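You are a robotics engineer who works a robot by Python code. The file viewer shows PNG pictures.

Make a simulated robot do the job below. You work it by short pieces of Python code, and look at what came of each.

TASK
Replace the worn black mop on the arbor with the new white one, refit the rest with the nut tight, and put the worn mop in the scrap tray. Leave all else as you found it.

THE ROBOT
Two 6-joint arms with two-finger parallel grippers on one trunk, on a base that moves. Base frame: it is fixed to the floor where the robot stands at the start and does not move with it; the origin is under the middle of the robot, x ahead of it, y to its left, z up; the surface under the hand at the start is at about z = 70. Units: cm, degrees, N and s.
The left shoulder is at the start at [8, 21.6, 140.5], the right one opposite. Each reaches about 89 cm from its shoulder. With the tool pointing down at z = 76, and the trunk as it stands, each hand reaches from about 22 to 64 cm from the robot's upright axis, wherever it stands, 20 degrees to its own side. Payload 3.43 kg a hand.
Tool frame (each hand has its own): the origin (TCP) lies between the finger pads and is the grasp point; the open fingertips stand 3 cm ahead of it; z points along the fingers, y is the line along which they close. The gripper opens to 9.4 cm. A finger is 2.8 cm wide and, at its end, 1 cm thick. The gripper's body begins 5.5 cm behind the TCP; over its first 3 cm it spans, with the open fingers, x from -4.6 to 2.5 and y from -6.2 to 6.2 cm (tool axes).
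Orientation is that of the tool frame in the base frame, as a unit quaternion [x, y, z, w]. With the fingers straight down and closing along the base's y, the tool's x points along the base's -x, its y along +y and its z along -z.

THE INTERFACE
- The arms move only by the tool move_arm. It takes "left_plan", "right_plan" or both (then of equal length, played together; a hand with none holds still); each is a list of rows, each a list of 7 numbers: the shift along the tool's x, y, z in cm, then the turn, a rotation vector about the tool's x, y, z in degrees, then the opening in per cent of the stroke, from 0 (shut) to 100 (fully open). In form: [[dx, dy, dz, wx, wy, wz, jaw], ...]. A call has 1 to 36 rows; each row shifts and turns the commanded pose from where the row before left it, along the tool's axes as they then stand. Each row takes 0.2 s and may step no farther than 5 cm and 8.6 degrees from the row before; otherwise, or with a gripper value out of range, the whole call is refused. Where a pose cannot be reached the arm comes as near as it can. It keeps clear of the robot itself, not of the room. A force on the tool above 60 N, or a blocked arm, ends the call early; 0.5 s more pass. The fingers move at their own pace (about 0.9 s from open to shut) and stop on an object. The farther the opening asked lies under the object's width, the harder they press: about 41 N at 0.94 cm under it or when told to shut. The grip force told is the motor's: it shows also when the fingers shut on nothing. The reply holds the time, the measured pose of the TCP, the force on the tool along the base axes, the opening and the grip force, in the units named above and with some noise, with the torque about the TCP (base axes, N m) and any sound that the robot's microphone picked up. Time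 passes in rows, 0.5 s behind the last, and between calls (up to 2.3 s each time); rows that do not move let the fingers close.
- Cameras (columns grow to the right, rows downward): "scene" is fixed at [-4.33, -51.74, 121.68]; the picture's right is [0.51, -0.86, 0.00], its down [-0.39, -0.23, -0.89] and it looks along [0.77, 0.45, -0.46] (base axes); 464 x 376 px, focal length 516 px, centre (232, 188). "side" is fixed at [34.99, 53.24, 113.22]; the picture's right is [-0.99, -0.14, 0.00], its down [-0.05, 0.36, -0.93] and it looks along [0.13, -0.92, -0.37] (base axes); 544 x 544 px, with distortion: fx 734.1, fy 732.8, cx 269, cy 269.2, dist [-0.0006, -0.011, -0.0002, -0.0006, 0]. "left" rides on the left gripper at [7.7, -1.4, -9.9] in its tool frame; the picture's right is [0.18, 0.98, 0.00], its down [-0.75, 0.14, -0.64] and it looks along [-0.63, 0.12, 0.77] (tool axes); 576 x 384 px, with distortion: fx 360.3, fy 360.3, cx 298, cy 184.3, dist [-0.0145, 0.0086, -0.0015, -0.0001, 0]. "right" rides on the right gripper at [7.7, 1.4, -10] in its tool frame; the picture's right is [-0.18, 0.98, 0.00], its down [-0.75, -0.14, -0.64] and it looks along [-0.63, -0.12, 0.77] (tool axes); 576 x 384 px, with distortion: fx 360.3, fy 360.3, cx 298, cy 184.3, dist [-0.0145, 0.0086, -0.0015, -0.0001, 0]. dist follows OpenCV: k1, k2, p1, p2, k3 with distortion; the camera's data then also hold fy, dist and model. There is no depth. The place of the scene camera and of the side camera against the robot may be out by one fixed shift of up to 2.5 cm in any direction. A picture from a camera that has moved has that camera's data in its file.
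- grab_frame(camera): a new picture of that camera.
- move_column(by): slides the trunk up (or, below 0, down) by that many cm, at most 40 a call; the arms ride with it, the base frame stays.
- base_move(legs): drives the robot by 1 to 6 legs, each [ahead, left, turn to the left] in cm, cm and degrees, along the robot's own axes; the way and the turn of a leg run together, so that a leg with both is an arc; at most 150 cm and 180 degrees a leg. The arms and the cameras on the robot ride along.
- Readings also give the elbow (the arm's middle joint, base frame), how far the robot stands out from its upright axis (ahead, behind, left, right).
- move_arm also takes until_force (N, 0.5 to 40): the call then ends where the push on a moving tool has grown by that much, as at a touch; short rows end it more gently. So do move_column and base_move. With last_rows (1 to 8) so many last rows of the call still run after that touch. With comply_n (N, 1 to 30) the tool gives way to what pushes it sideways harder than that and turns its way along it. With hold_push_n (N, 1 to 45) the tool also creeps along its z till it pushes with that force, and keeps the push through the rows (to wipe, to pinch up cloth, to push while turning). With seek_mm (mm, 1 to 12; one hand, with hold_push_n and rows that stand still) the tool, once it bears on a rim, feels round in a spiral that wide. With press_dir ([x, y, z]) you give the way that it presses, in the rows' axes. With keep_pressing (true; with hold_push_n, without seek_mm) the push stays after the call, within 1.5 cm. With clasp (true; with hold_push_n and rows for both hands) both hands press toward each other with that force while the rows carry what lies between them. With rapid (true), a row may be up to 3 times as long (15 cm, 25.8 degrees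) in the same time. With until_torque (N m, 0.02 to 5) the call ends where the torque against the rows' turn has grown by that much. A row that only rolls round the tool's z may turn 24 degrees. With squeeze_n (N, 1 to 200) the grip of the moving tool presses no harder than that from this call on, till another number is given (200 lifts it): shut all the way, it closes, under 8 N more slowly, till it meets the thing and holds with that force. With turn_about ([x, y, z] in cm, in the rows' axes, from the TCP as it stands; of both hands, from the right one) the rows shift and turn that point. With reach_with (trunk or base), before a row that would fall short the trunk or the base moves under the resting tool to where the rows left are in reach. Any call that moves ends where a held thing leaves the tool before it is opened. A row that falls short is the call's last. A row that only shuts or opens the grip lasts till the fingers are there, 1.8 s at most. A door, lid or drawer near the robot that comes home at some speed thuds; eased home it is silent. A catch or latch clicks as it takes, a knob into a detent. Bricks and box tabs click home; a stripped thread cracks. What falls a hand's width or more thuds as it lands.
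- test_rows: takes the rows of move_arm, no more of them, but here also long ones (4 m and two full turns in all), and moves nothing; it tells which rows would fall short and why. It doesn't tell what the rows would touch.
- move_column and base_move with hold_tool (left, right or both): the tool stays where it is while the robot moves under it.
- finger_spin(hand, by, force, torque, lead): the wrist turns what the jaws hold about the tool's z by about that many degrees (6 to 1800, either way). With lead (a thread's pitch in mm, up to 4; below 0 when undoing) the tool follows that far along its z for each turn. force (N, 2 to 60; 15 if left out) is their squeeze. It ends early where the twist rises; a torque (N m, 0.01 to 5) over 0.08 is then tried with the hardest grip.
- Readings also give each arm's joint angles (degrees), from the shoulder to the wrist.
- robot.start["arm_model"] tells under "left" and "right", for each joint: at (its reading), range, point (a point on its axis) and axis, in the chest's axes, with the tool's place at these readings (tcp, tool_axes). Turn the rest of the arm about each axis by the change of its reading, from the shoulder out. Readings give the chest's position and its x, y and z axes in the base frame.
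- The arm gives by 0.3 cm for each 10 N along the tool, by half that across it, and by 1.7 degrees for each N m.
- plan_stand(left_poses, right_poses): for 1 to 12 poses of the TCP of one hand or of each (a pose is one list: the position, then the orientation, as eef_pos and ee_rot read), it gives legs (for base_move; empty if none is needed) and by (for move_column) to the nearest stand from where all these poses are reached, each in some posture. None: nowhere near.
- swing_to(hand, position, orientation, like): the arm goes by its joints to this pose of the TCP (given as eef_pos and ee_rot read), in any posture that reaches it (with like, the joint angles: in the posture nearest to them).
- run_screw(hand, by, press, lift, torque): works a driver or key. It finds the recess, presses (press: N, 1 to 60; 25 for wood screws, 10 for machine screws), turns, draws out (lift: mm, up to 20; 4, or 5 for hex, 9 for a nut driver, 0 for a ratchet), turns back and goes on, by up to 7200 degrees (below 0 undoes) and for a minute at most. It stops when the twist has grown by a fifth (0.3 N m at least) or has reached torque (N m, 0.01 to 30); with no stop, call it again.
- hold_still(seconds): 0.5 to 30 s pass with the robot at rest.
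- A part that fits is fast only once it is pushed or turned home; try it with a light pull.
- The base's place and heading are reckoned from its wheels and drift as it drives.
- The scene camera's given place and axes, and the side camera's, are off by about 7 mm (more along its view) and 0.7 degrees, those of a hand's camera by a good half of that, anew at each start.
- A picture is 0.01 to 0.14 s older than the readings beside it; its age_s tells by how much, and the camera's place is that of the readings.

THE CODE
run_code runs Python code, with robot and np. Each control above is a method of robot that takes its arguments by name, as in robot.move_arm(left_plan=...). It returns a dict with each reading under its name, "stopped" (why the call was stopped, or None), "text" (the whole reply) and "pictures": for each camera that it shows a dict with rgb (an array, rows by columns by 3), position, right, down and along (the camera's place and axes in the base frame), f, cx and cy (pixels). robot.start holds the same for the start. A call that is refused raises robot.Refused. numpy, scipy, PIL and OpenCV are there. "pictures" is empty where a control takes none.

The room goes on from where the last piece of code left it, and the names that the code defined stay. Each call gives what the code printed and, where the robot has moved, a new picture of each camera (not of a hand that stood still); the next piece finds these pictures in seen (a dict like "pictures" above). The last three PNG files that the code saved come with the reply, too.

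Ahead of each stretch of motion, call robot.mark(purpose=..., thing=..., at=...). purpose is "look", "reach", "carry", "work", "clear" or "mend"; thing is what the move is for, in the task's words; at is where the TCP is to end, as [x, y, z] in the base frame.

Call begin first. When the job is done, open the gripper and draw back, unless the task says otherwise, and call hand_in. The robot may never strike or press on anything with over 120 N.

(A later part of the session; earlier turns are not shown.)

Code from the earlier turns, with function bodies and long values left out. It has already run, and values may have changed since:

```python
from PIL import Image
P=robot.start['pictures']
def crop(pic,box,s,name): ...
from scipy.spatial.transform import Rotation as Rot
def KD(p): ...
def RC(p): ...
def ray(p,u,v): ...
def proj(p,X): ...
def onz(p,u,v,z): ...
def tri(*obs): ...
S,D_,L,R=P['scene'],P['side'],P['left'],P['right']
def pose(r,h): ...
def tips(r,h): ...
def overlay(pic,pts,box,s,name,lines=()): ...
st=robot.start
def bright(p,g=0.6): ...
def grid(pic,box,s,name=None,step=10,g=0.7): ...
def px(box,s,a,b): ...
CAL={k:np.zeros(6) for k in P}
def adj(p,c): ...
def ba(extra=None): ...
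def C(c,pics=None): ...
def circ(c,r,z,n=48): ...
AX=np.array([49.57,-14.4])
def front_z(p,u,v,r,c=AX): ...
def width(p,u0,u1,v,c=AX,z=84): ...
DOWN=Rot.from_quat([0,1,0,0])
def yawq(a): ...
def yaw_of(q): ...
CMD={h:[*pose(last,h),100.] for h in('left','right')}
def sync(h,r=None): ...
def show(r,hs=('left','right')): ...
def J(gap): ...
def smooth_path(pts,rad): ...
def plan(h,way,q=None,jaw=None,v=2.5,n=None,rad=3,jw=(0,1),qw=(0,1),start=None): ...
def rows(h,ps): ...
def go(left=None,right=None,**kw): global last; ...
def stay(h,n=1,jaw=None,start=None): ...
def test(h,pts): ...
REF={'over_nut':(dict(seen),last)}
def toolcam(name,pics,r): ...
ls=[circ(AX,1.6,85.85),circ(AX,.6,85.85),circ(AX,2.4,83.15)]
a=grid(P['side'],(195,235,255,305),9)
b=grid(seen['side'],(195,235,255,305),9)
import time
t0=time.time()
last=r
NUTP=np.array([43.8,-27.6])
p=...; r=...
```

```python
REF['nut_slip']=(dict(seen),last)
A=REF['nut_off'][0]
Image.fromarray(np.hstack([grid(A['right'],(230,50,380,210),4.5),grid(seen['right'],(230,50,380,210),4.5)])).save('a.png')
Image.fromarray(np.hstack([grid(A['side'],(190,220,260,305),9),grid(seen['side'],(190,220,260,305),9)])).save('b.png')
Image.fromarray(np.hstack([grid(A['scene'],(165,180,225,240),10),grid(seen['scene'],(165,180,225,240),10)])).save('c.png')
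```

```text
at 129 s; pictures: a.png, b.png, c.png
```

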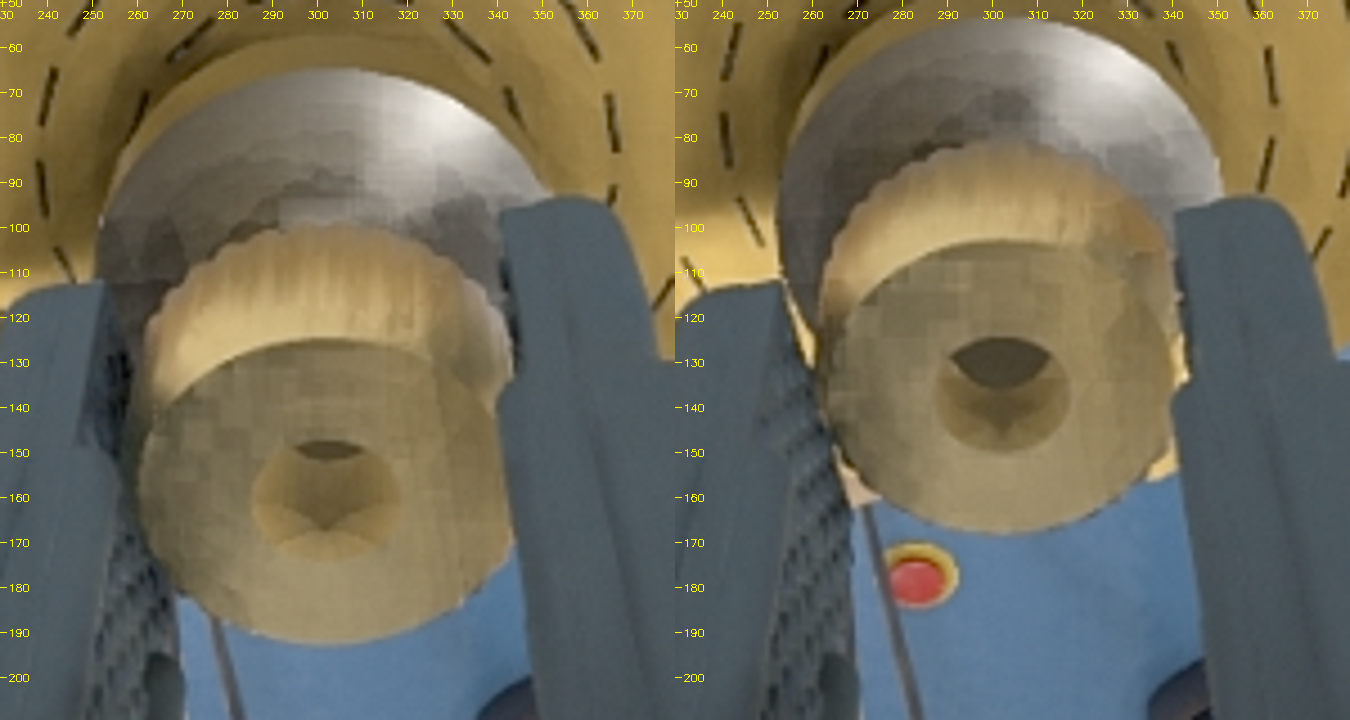

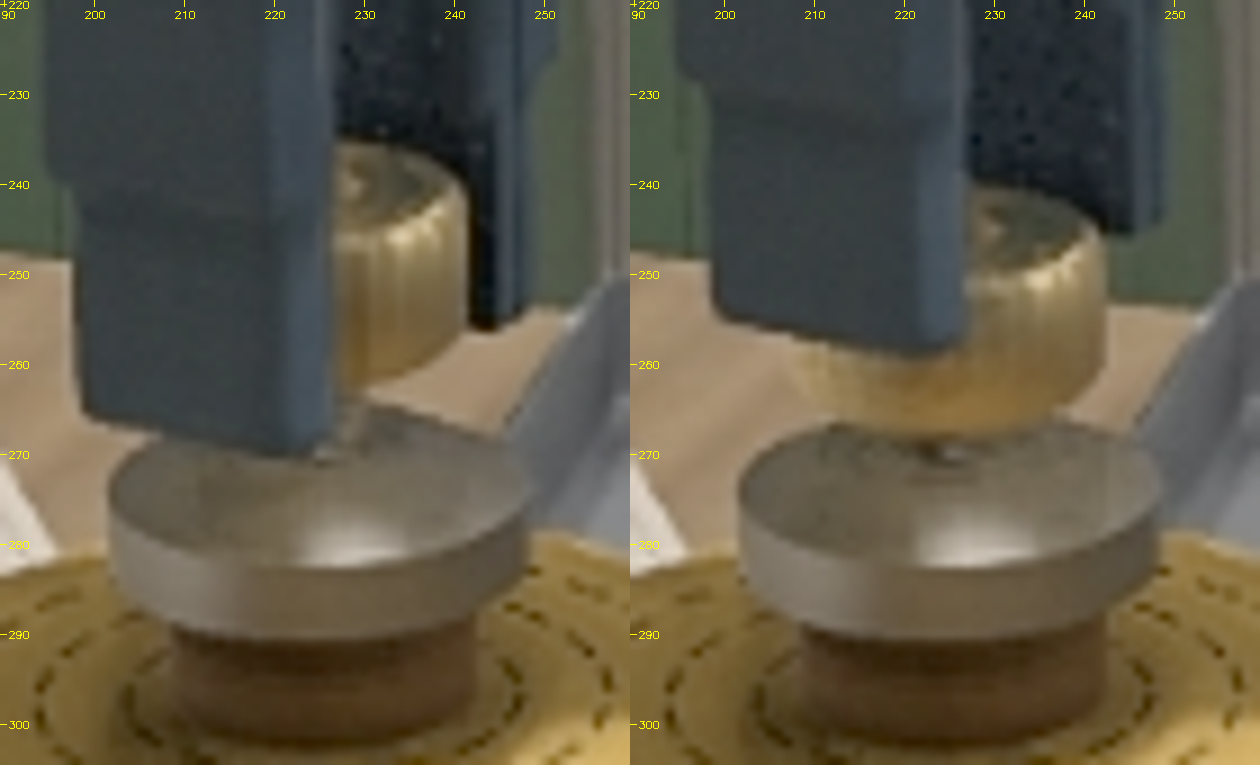

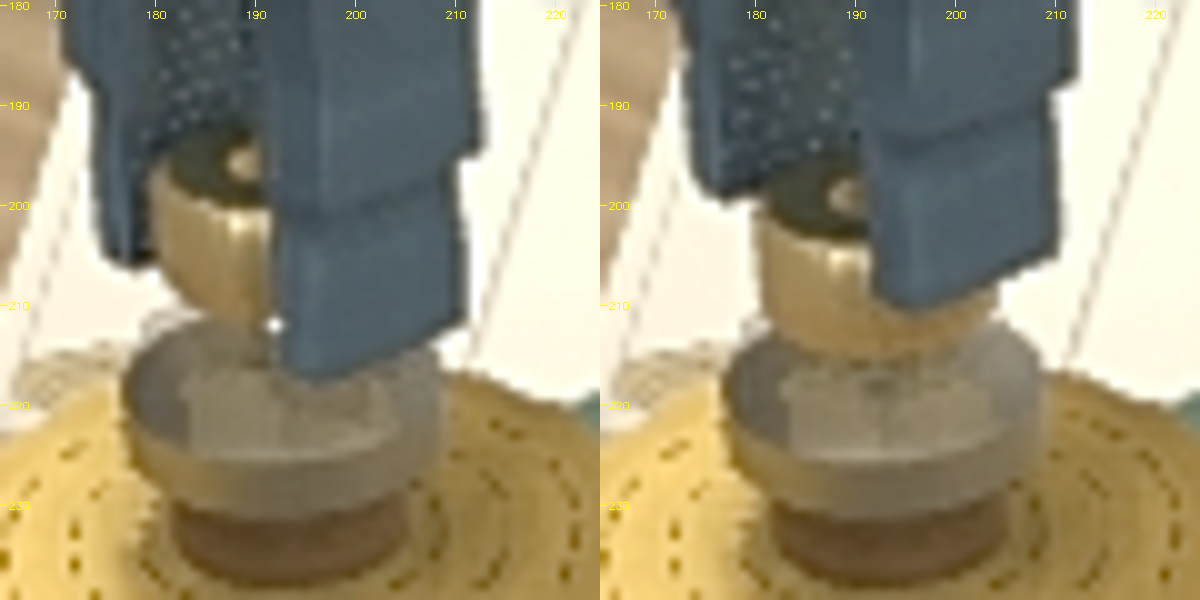

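```python
robot.mark(purpose='mend',thing='nut',at=[49.54,-14.39,87.3])
CMD['right'][1]=yawq(160.42)
p=CMD['right'][0]
ps=stay('right',1,jaw=J(4.6))
ps+=plan('right',[(49.50,-14.36,87.3)],n=4,start=ps[-1])
ps+=stay('right',1,jaw=0,start=ps[-1]); ps+=stay('right',3,start=ps[-1])
r=go(right=ps)
```

```text
t 132.8 stopped None chest z 140.5
  right [ 49.69 -14.33  87.25] yaw/tilt [160.42   0.02  -0.11] F [1.1, 0.8, 1.5] T [0.02, -0.03, -0.02] gap 3.41 grip 19.8 q [-9.8, 10.6, 0.0, 89.9, -0.1, -100.5, -150.7]
  > right joints allow a turn about the tool's z of: [320.0, -20.0]
at 133 s; pictures: scene, right, side
```

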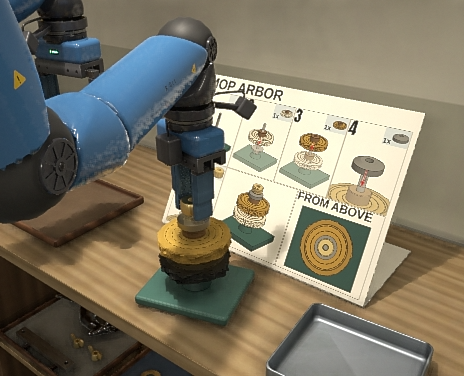

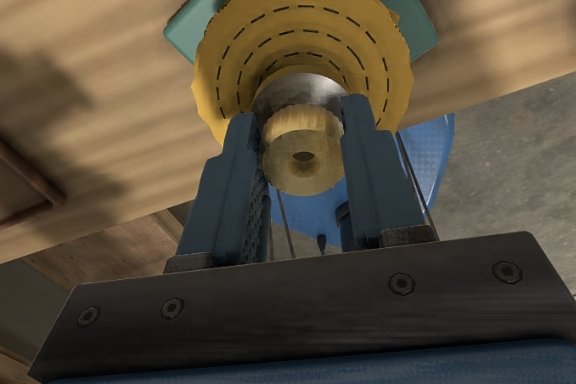

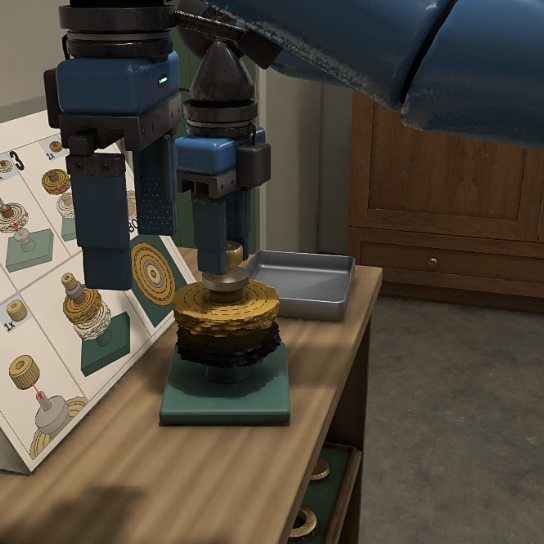

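```python
REF['nut_regrip']=(dict(seen),last)
robot.mark(purpose='carry',thing='nut',at=[*NUTP,73.15])
p=CMD['right'][0]
r=go(right=plan('right',[p+[0,0,2.2]],n=5),until_force=12)
```

```text
t 134.0 stopped stopped in row 3 (right hand): the force on the tool changed by as much as was asked; the commanded pose now lies on the row's line, as far along as the tool got chest z 140.55
  right [ 49.68 -14.33  87.26] yaw/tilt [160.42   0.02  -0.11] F [-0.5, -0.4, 0.1] T [0.0, -0.04, -0.01] gap 3.41 grip 20.6 q [-9.9, 10.5, 0.0, 90.1, -0.1, -100.6, -150.7]
  > right joints allow a turn about the tool's z of: [320.0, -20.0]
  > stopped in row 3 (right hand): the force on the tool changed by as much as was asked; the commanded pose now lies on the row's line, as far along as the tool got
at 134 s; pictures: scene, side
```

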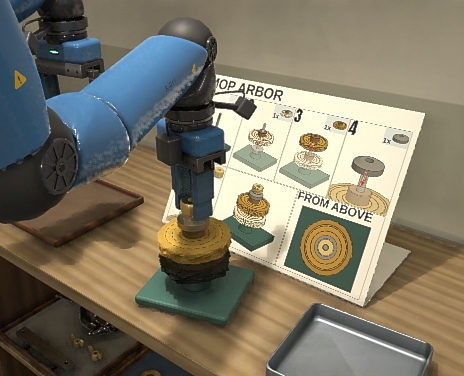

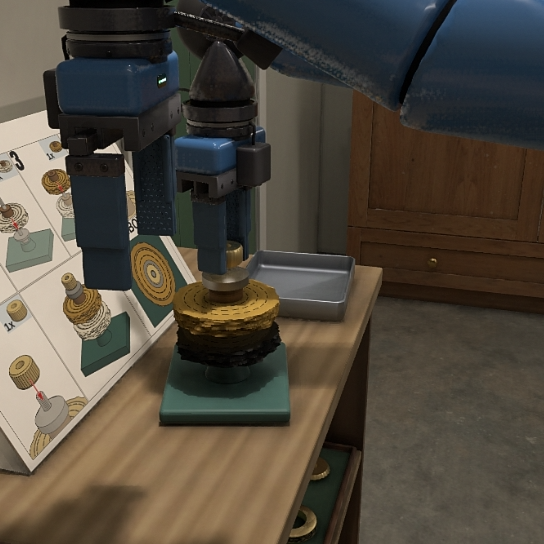

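```python
robot.mark(purpose='mend',thing='nut',at=[49.6,-14.36,87.5])
CMD['right'][1]=yawq(160.42)
p=CMD['right'][0]
ps=plan('right',[p+[0,0,.2]],q=yawq(178),n=4); ps+=stay('right',3,start=ps[-1])
r=go(right=ps)
```

```text
t 135.5 stopped None chest z 140.53
  right [ 49.69 -14.42  87.54] yaw/tilt [178.05  -0.46   0.34] F [0.6, 1.4, -0.3] T [0.09, -0.01, -0.02] gap 3.52 grip 20.9 q [-9.6, 10.4, 0.0, 91.0, 0.2, -100.9, -168.3]
  > right joints allow a turn about the tool's z of: [340.0, 0.0]
at 136 s; pictures: scene, right, side
```

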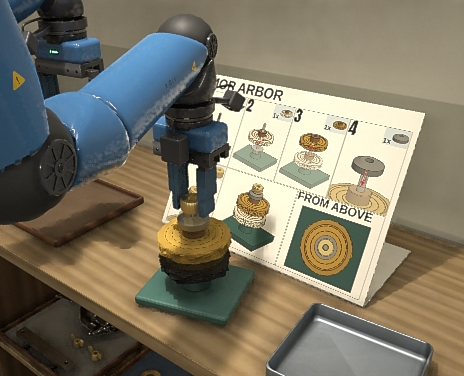

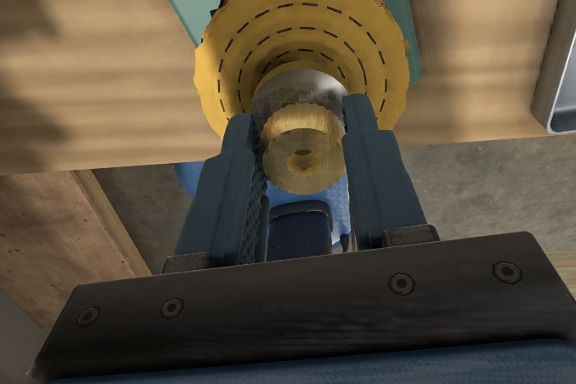

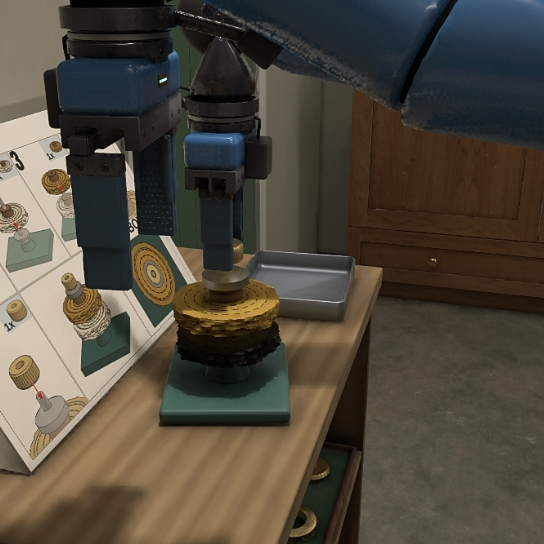

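```python
robot.mark(purpose='carry',thing='nut',at=[*NUTP,73.15])
p=CMD['right'][0]
r=go(right=plan('right',[p+[0,0,2.2]],n=5),until_force=12)
```

```text
t 136.9 stopped None chest z 140.53
  right [ 49.52 -14.5   89.59] yaw/tilt [177.94  -0.35   0.22] F [0.0, 0.4, -0.6] T [0.02, 0.04, 0.01] gap 3.52 grip 20.9 q [-9.7, 10.7, 0.0, 94.3, 0.1, -104.6, -168.2]
  > right joints allow a turn about the tool's z of: [340.0, 0.0]
at 137 s; pictures: scene, right, side
```

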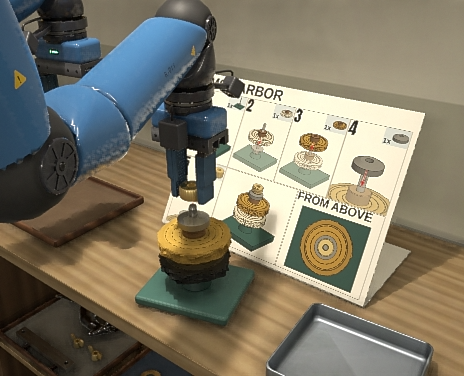

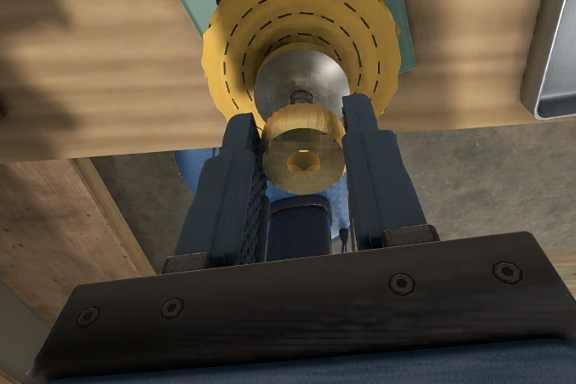

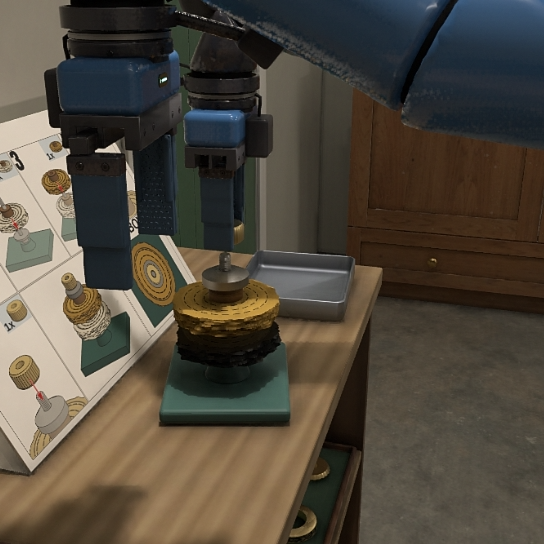

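```python
REF['nut_clear']=(dict(seen),last)
p=CMD['right'][0]
ps=plan('right',[(46.5,-21.5,90.3),(*NUTP,88.5),(*NUTP,74.6)],q=DOWN,n=31,rad=[3,5],qw=(0,.93))
rr=np.array(rows('right',ps)); print(np.abs(rr[:,5]).max())
r=go(right=ps)
```

```text
7.741823242867098
t 143.4 stopped None chest z 140.52
  right [ 43.88 -27.76  74.72] yaw/tilt [ 0.11 -0.34 -0.23] F [0.0, -0.1, -1.0] T [0.0, 0.02, 0.01] gap 3.52 grip 20.9 q [9.7, 3.0, 0.0, 76.8, -0.1, -79.4, -9.8]
  > right joints allow a turn about the tool's z of: [180.0, -160.0]
at 143 s; pictures: scene, right, side
```

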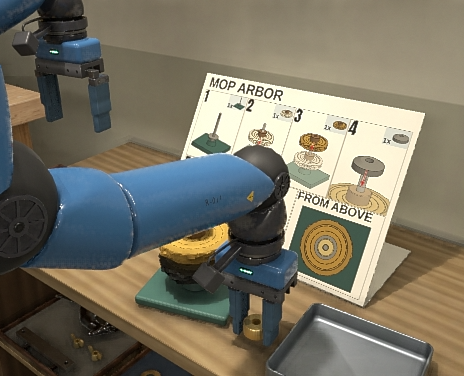

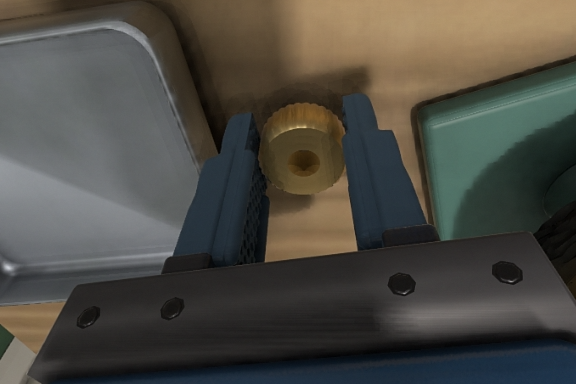

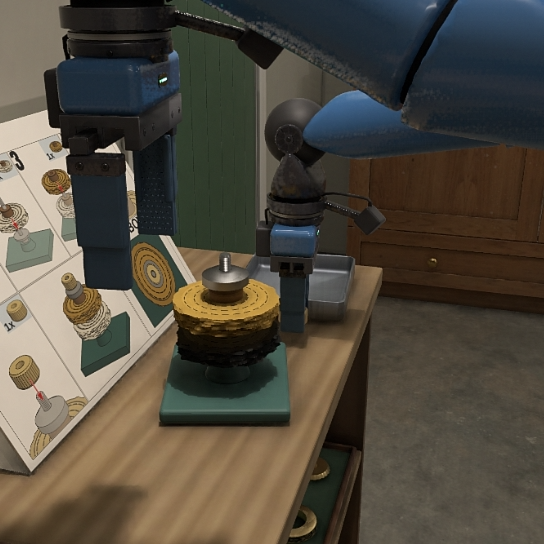

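```python
REF['arbor_bare1']=(dict(seen),last)
ls=[circ(AX,.5,85.3),circ(AX,2.4,83.15),circ(AX,2.4,82.25),circ(AX,.55,83.55)]
overlay(bright(C('side')),[],(195,240,255,310),14,'a.png',ls)
p=CMD['right'][0]
r=go(right=plan('right',[(p[0],p[1],72.6)],n=8),until_force=3)
```

```text
t 145.6 stopped stopped in row 8 (right hand): the force on the tool changed by as much as was asked; the commanded pose now lies on the row's line, as far along as the tool got chest z 140.52
  right [ 43.72 -27.62  72.9 ] yaw/tilt [ 0.11 -0.34 -0.23] F [0.4, 0.3, -1.2] T [-0.02, 0.03, 0.03] gap 3.52 grip 20.7 q [9.6, 4.0, 0.0, 72.4, -0.1, -76.1, -9.8]
  > right joints allow a turn about the tool's z of: [180.0, -160.0]
  > stopped in row 8 (right hand): the force on the tool changed by as much as was asked; the commanded pose now lies on the row's line, as far along as the tool got
at 146 s; pictures: scene, right, side, a.png
```

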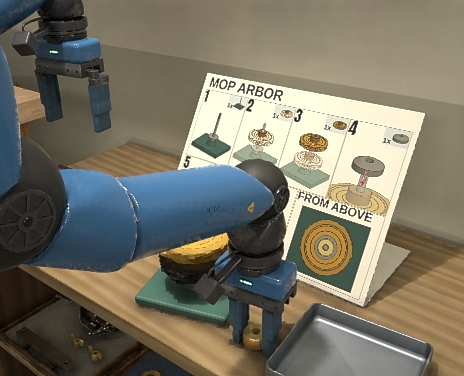

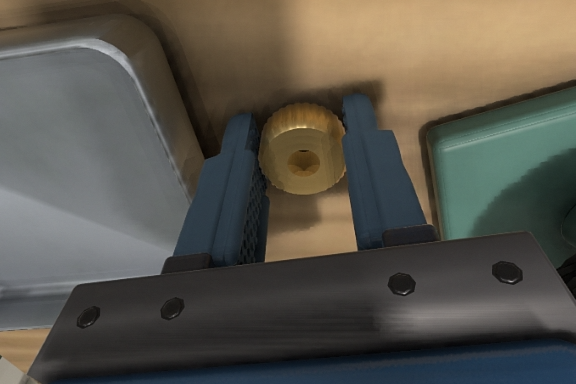

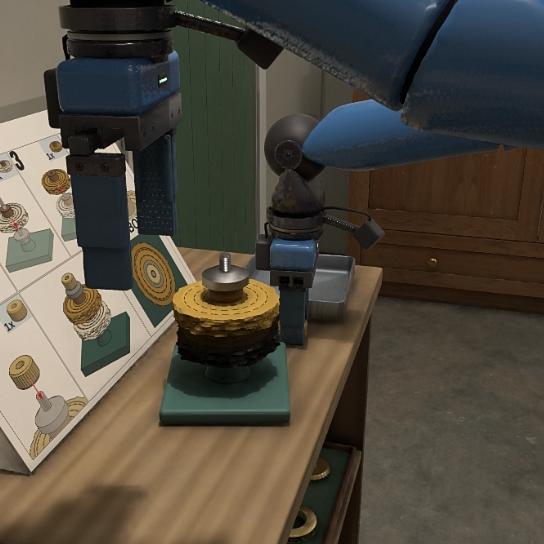

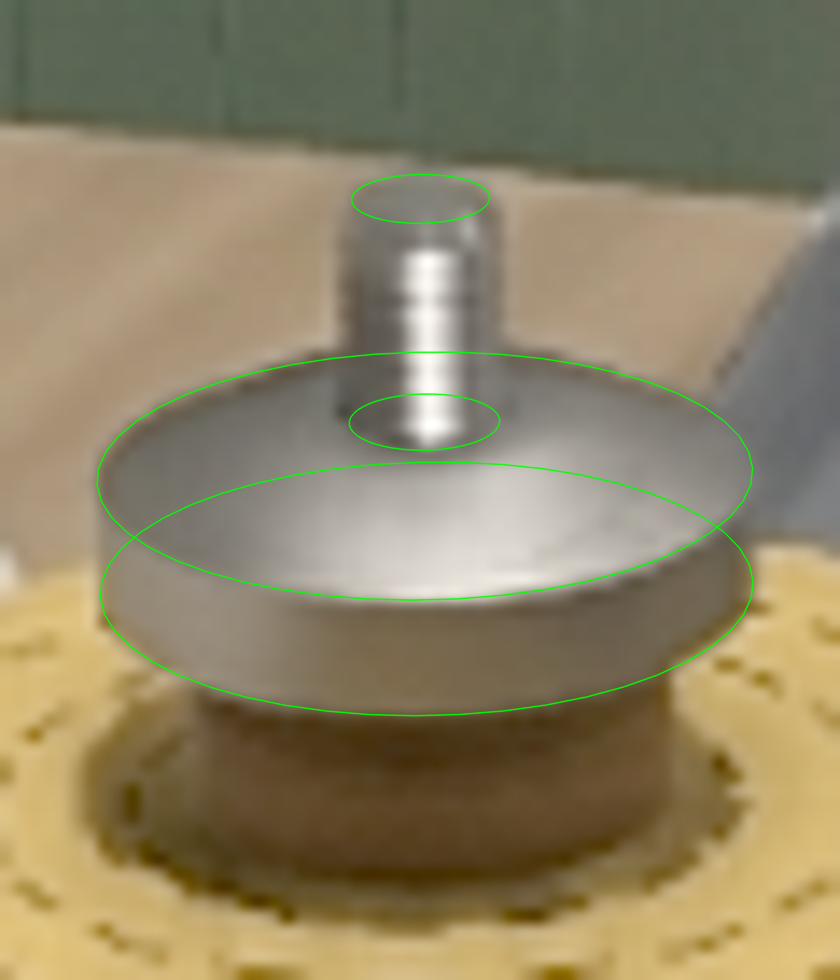

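```python
REF['nut_down']=(dict(seen),last)
CMD['right'][0]=np.array([43.8,-27.66,72.9]); CMD['right'][1]=Rot.from_euler('zyx',[0.1,-0.3,-0.2],degrees=True)*DOWN
NUT_T=CMD['right'][0].copy()
robot.mark(purpose='clear',thing='nut',at=[43.8,-27.66,77])
p=CMD['right'][0]
r=go(right=stay('right',2,jaw=J(4.8)))
robot.mark(purpose='reach',thing='washer',at=[49.55,-14.4,85.27])
ps=plan('right',[(p[0],p[1],90.5),(49.55,-14.4,90.5),(49.55,-14.4,87.2)],q=DOWN,jaw=J(6.2),jw=(.25,.6),v=3,rad=[5,3])
r=go(right=ps)
```

```text
t 146.6 stopped None chest z 140.53
  right [ 43.87 -27.52  72.92] yaw/tilt [ 0.11 -0.34 -0.23] F [0.6, -1.0, -0.2] T [-0.01, 0.05, 0.01] gap 4.8 grip 0.0 q [9.5, 3.9, 0.0, 72.4, -0.1, -76.0, -9.7]
  > right joints allow a turn about the tool's z of: [180.0, -160.0]
t 150.1 stopped None chest z 140.53
  right [ 49.54 -14.48  87.32] yaw/tilt [0.11 0.11 0.34] F [0.6, -0.1, -0.7] T [-0.02, 0.05, -0.01] gap 6.23 grip 0.0 q [-9.5, 10.7, 0.0, 90.0, 0.3, -100.7, 9.4]
  > right joints allow a turn about the tool's z of: [160.0, -180.0]
at 150 s; pictures: scene, right, side
```

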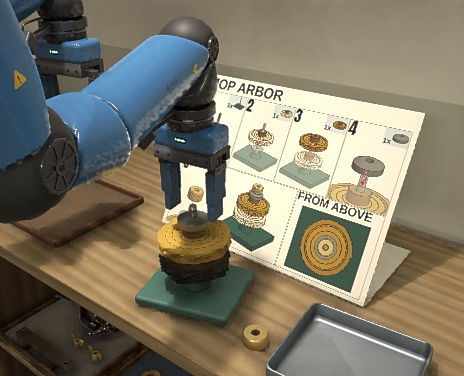

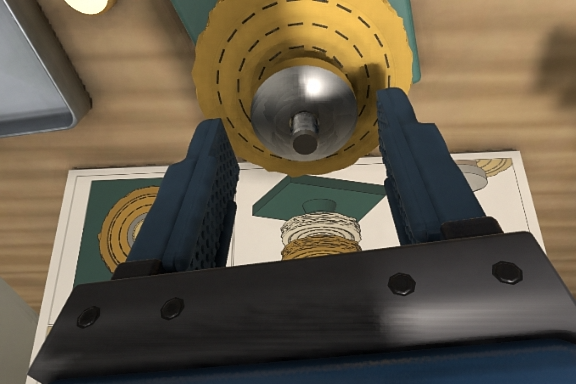

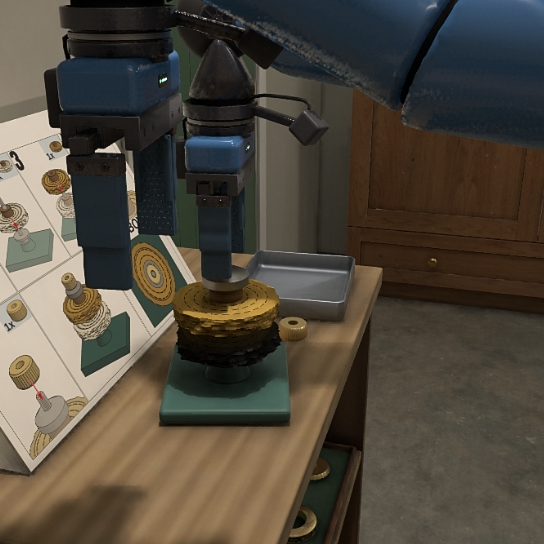

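```python
REF['over_washer']=(dict(seen),last)
ps=plan('right',[(49.55,-14.36,85.2)],n=4)
ps+=stay('right',1,jaw=0,start=ps[-1]); ps+=stay('right',3,start=ps[-1])
r=go(right=ps)
```

```text
t 153.2 stopped None chest z 140.53
  right [ 49.58 -14.49  85.28] yaw/tilt [0.11 0.   0.11] F [-0.7, 3.0, 0.2] T [0.12, 0.01, 0.03] gap 4.68 grip 18.3 q [-9.7, 10.4, 0.0, 86.7, 0.1, -97.0, 9.5]
  > right joints allow a turn about the tool's z of: [160.0, -180.0]
at 153 s; pictures: scene, right, side
```

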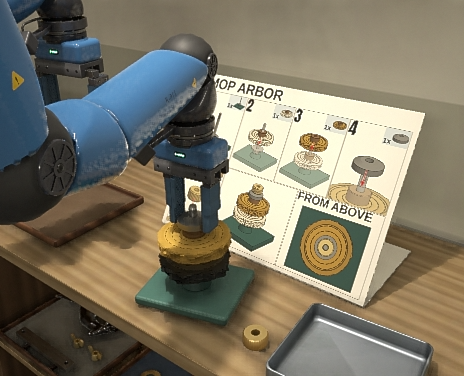

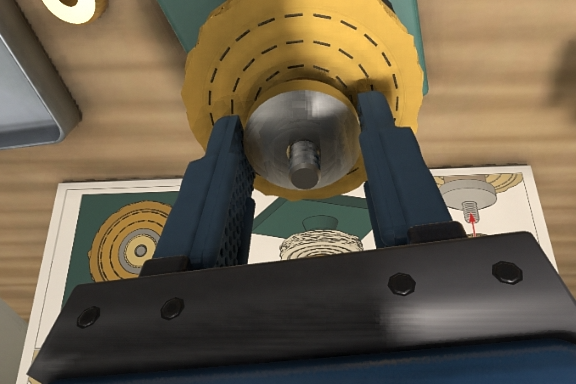

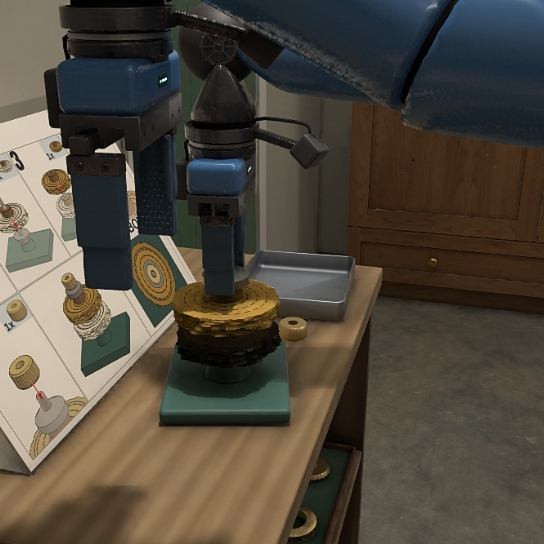

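```python
REF['grip_washer']=(dict(seen),last)
WP=np.array([50.3,-27.2])
robot.mark(purpose='carry',thing='washer',at=[*WP,72.9])
p=CMD['right'][0]
r=go(right=plan('right',[p+[0,.08,.5],p+[0,.08,4.2]],n=8,rad=.3),until_force=12)
REF['washer_clear']=({k:robot.grab_frame(camera=k)['pictures'][k] for k in('right','side','scene')},last)
if not r['stopped']:
    p=CMD['right'][0]
    r=go(right=plan('right',[(50,-21,90.0),(*WP,89.0),(*WP,74.0)],v=2.8,rad=[3,4]))
```

```text
t 155.4 stopped None chest z 140.53
  right [ 49.45 -14.33  89.57] yaw/tilt [ 0.23 -0.23 -0.11] F [1.1, -0.1, -1.9] T [0.03, 0.0, 0.01] gap 4.68 grip 18.6 q [-9.9, 10.9, 0.0, 93.8, -0.1, -104.6, 9.7]
  > right joints allow a turn about the tool's z of: [160.0, -180.0]
t 158.3 stopped None chest z 140.53
  right [ 50.24 -27.16  74.07] yaw/tilt [ 0.23 -0.23 -0.11] F [1.2, 0.1, -0.3] T [0.03, -0.01, 0.01] gap 4.68 grip 18.2 q [7.6, 14.8, 0.0, 60.4, -0.1, -75.0, -7.8]
  > right joints allow a turn about the tool's z of: [180.0, -160.0]
at 158 s; pictures: scene, right, side
```

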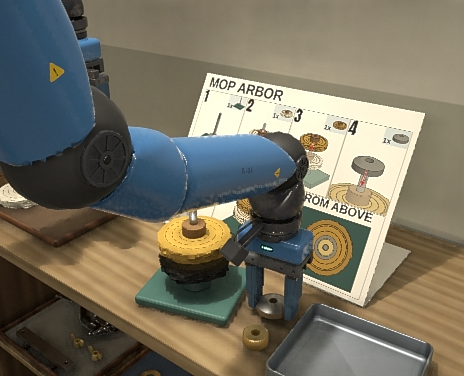

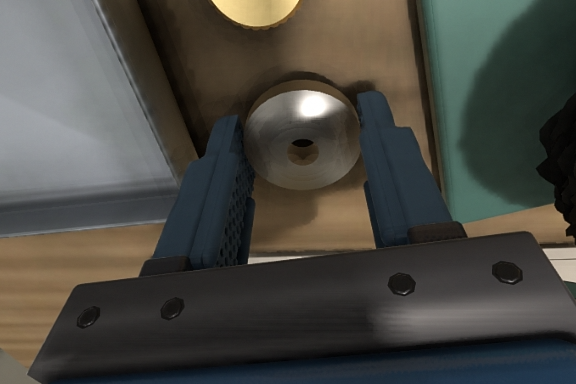

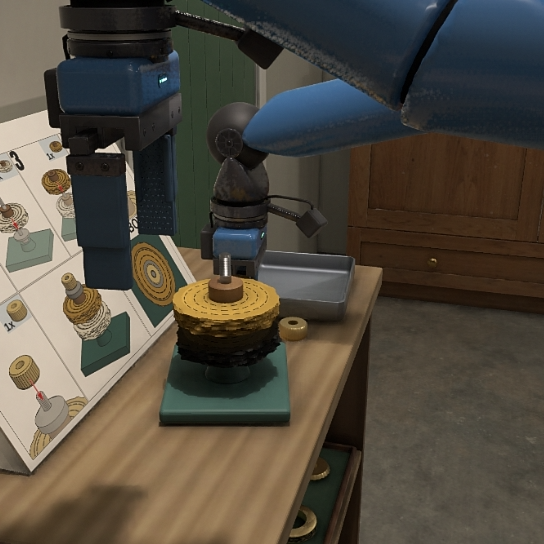

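```python
p=CMD['right'][0]
r=go(right=plan('right',[(p[0],p[1],72.5)],n=7),until_force=3)
pp=REF['arbor_bare1'][0]
grid(pp['scene'],(0,40,200,260),5,'a.png')
grid(L,(400,0,576,330),3.5,'b.png')
Sc=C('scene',pp)
print([[onz(Sc,u,v,z) for z in(70,80,90)] for u,v in[(42,96),(12,88),(45,155),(110,140)]])
```

```text
t 160.2 stopped stopped in row 7 (right hand): the force on the tool changed by as much as was asked; the commanded pose now lies on the row's line, as far along as the tool got chest z 140.52
  right [ 50.29 -27.34  73.1 ] yaw/tilt [ 0.23 -0.23 -0.11] F [-0.2, 0.1, -0.7] T [0.0, -0.02, -0.01] gap 4.68 grip 18.5 q [7.7, 15.9, 0.0, 56.5, -0.1, -72.3, -7.9]
  > right joints allow a turn about the tool's z of: [180.0, -160.0]
  > stopped in row 7 (right hand): the force on the tool changed by as much as was asked; the commanded pose now lies on the row's line, as far along as the tool got
[[array([111.65,  89.92,  70.  ]), array([89.03, 62.02, 80.  ]), array([66.4 , 34.13, 90.  ])], [array([113.49, 107.35,  70.  ]), array([90.5 , 76.03, 80.  ]), array([67.52, 44.72, 90.  ])], [array([76.12, 49.05, 70.  ]), array([60.47, 29.17, 80.  ]), array([44.82,  9.3 , 90.  ])], [array([91.75, 41.52, 70.  ]), array([73.03, 23.12, 80.  ]), array([54.31,  4.72, 90.  ])]]
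at 160 s; pictures: scene, right, side, a.png, b.png
```

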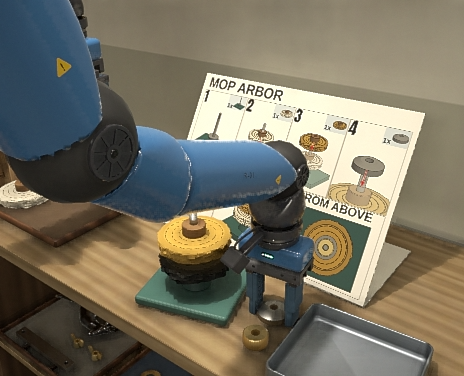

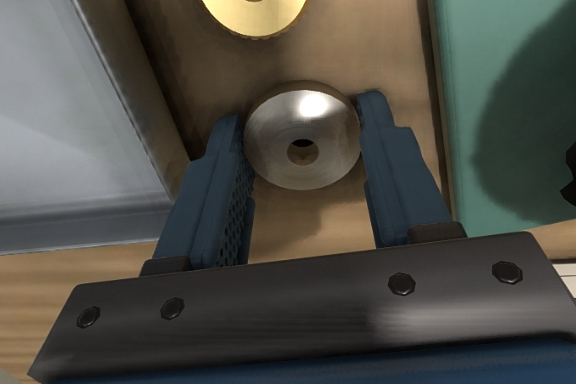

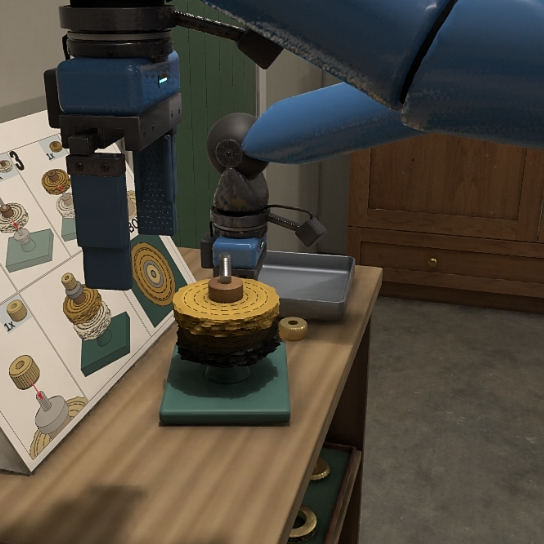

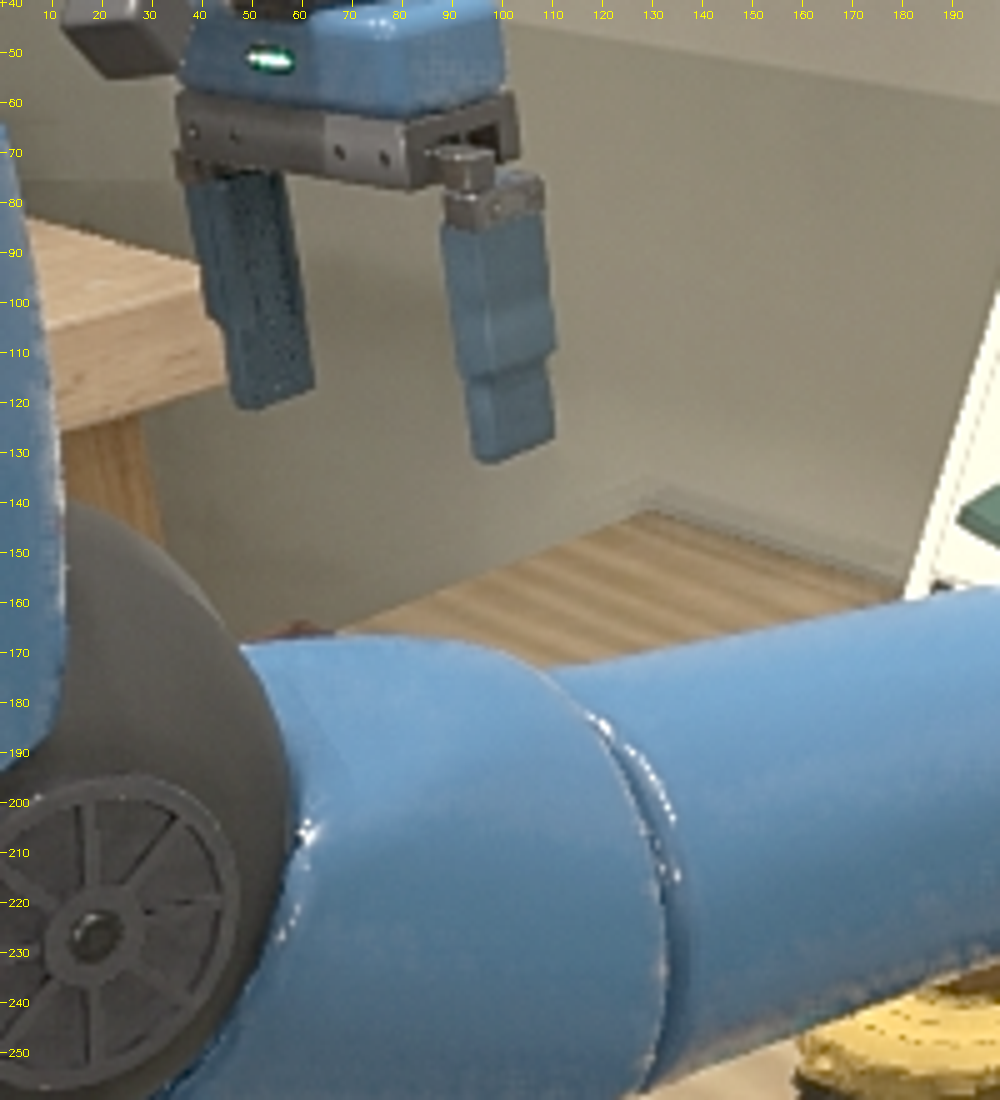

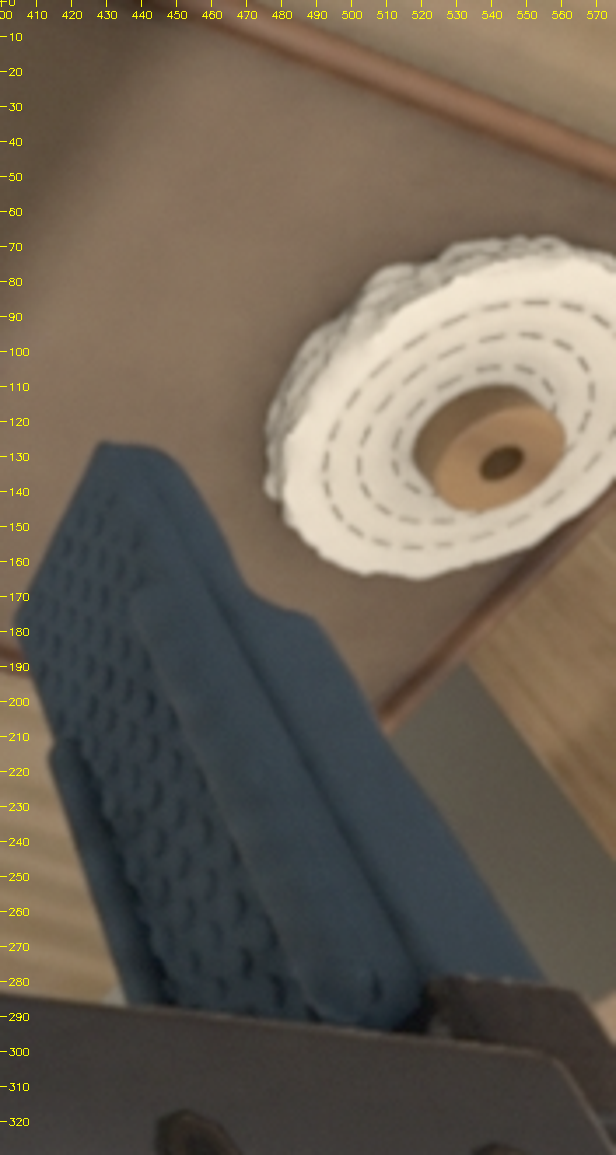

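```python
REF['washer_down']=(dict(seen),last)
grid(seen['scene'],(0,165,70,220),14,'a.png')
print(tri((C('scene'),22,186),(C('left',P),543,132)))
CMD['right'][0]=np.array([50.27,-27.25,73.02]); CMD['right'][1]=Rot.from_euler('zyx',[0.2,-0.2,-0.1],degrees=True)*DOWN
WAS_T=CMD['right'][0].copy()
robot.mark(purpose='clear',thing='washer',at=[*WAS_T[:2],77])
p=CMD['right'][0]
r=go(right=stay('right',2,jaw=J(5.9)))
robot.mark(purpose='reach',thing='yellow mop',at=[49.55,-14.36,83.85])
ps=plan('right',[(p[0],p[1],90.5),(49.55,-14.36,90.5),(49.55,-14.36,85.8)],q=DOWN,jaw=J(5.0),jw=(.3,.7),v=3,rad=[5,3])
pl=plan('left',[(57,30,92),(58.1,34.9,81.5)],jaw=J(5.4),n=len(ps),rad=8,jw=(0,.7))
r=go(right=ps,left=pl)
```

```text
(array([59.27, 37.05, 71.6 ]), [0.04, 0.04])
t 161.1 stopped None chest z 140.53
  right [ 50.3  -27.32  73.04] yaw/tilt [ 0.23 -0.23 -0.11] F [0.7, 0.8, -0.1] T [0.04, -0.02, 0.0] gap 5.89 grip 0.0 q [7.6, 15.9, 0.0, 56.5, -0.1, -72.2, -7.8]
  > right joints allow a turn about the tool's z of: [180.0, -160.0]
t 164.7 stopped None chest z 140.53
  left [58.11 34.72 81.25] yaw/tilt [-0.23 -0.12  0.23] F [0.0, -0.7, -0.5] T [0.01, -0.01, 0.02] gap 5.36 grip 0.0 q [14.7, 29.4, 0.0, 51.0, -0.2, -80.3, -14.9]
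  right [ 49.7  -14.33  85.63] yaw/tilt [-0.23  0.11  0.11] F [0.1, 0.1, 0.2] T [0.02, 0.02, 0.02] gap 5.0 grip 0.0 q [-9.9, 10.6, 0.0, 87.1, 0.1, -97.9, 10.2]
  > left joints allow a turn about the tool's z of: [150.0, -180.0]
  > right joints allow a turn about the tool's z of: [160.0, -180.0]
at 165 s; pictures: scene, right, left, side, a.png
```

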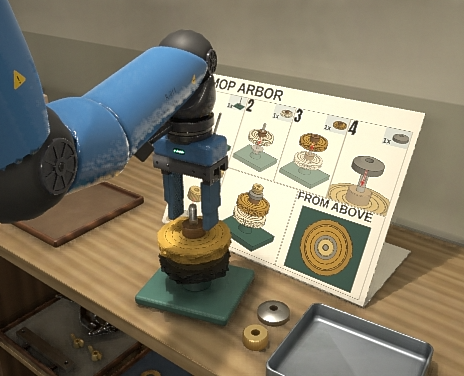

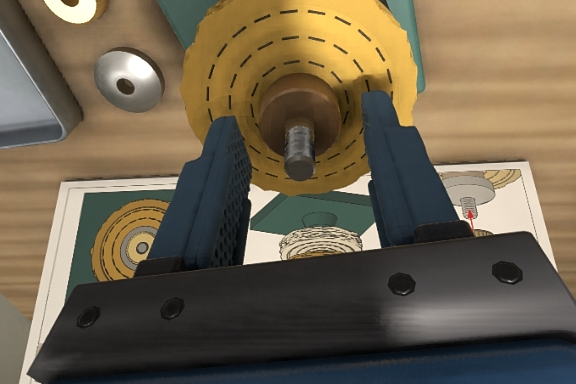

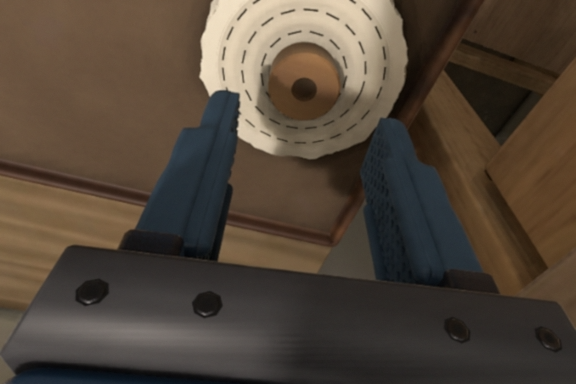

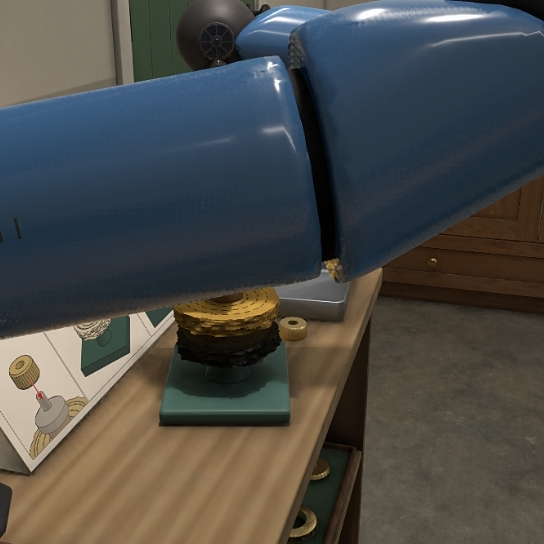

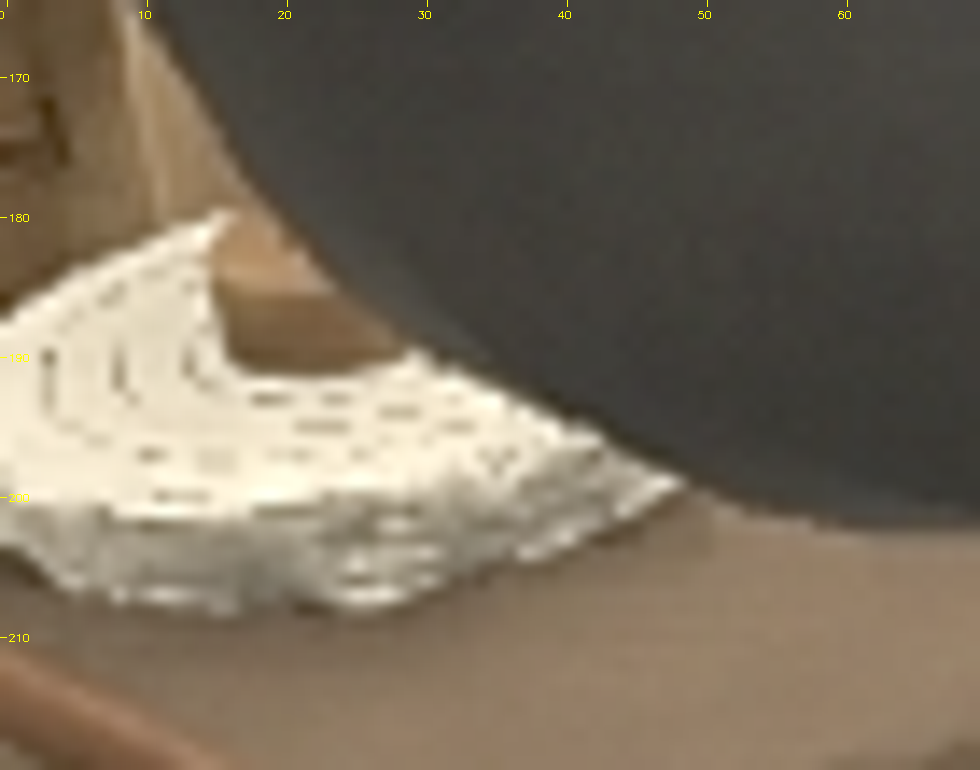

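```python
REF['over_yellow']=(dict(seen),last)
def mean_toolcam(name,lst):
    cs=[toolcam(name,pp,rr) for pp,rr in lst]
    c=dict(cs[0]); 
    for k in('position','right','down','along'): c[k]=np.mean([x[k] for x in cs],0)
    print(name,c['position'],np.std([x['position'] for x in cs],0),len(cs)); return c
TC0={'right':mean_toolcam('right',[v for k,v in REF.items()]+[(P,st)])}
ls=[({'left':robot.grab_frame(camera='left')['pictures']['left']},last) for i in range(4)]
TC0['left']=mean_toolcam('left',ls+[(seen,last),(P,st)])
print([x[0]['left']['position'] for x in ls])
def TC(h,pic=None):
    c=adj(TC0[h],CAL[h]); 
    if pic is not None: c['rgb']=pic['rgb']
    return c
grid(seen['left'],(190,0,430,210),5,'a.png')
grid(seen['right'],(200,40,420,210),5,'b.png')
print(tri((C('left'),304,89),(C('left',P),543,132)))
```

```text
right [ 7.69  1.53 -9.99] [0.1  0.16 0.08] 15
left [ 7.76 -1.33 -9.88] [0.04 0.04 0.01] 6
[array([50.34, 33.4 , 91.1 ]), array([50.34, 33.4 , 91.1 ]), array([50.34, 33.4 , 91.1 ]), array([50.34, 33.4 , 91.1 ])]
(array([58.13, 34.86, 74.12]), [0.04, 0.04])
at 165 s; pictures: a.png, b.png
```

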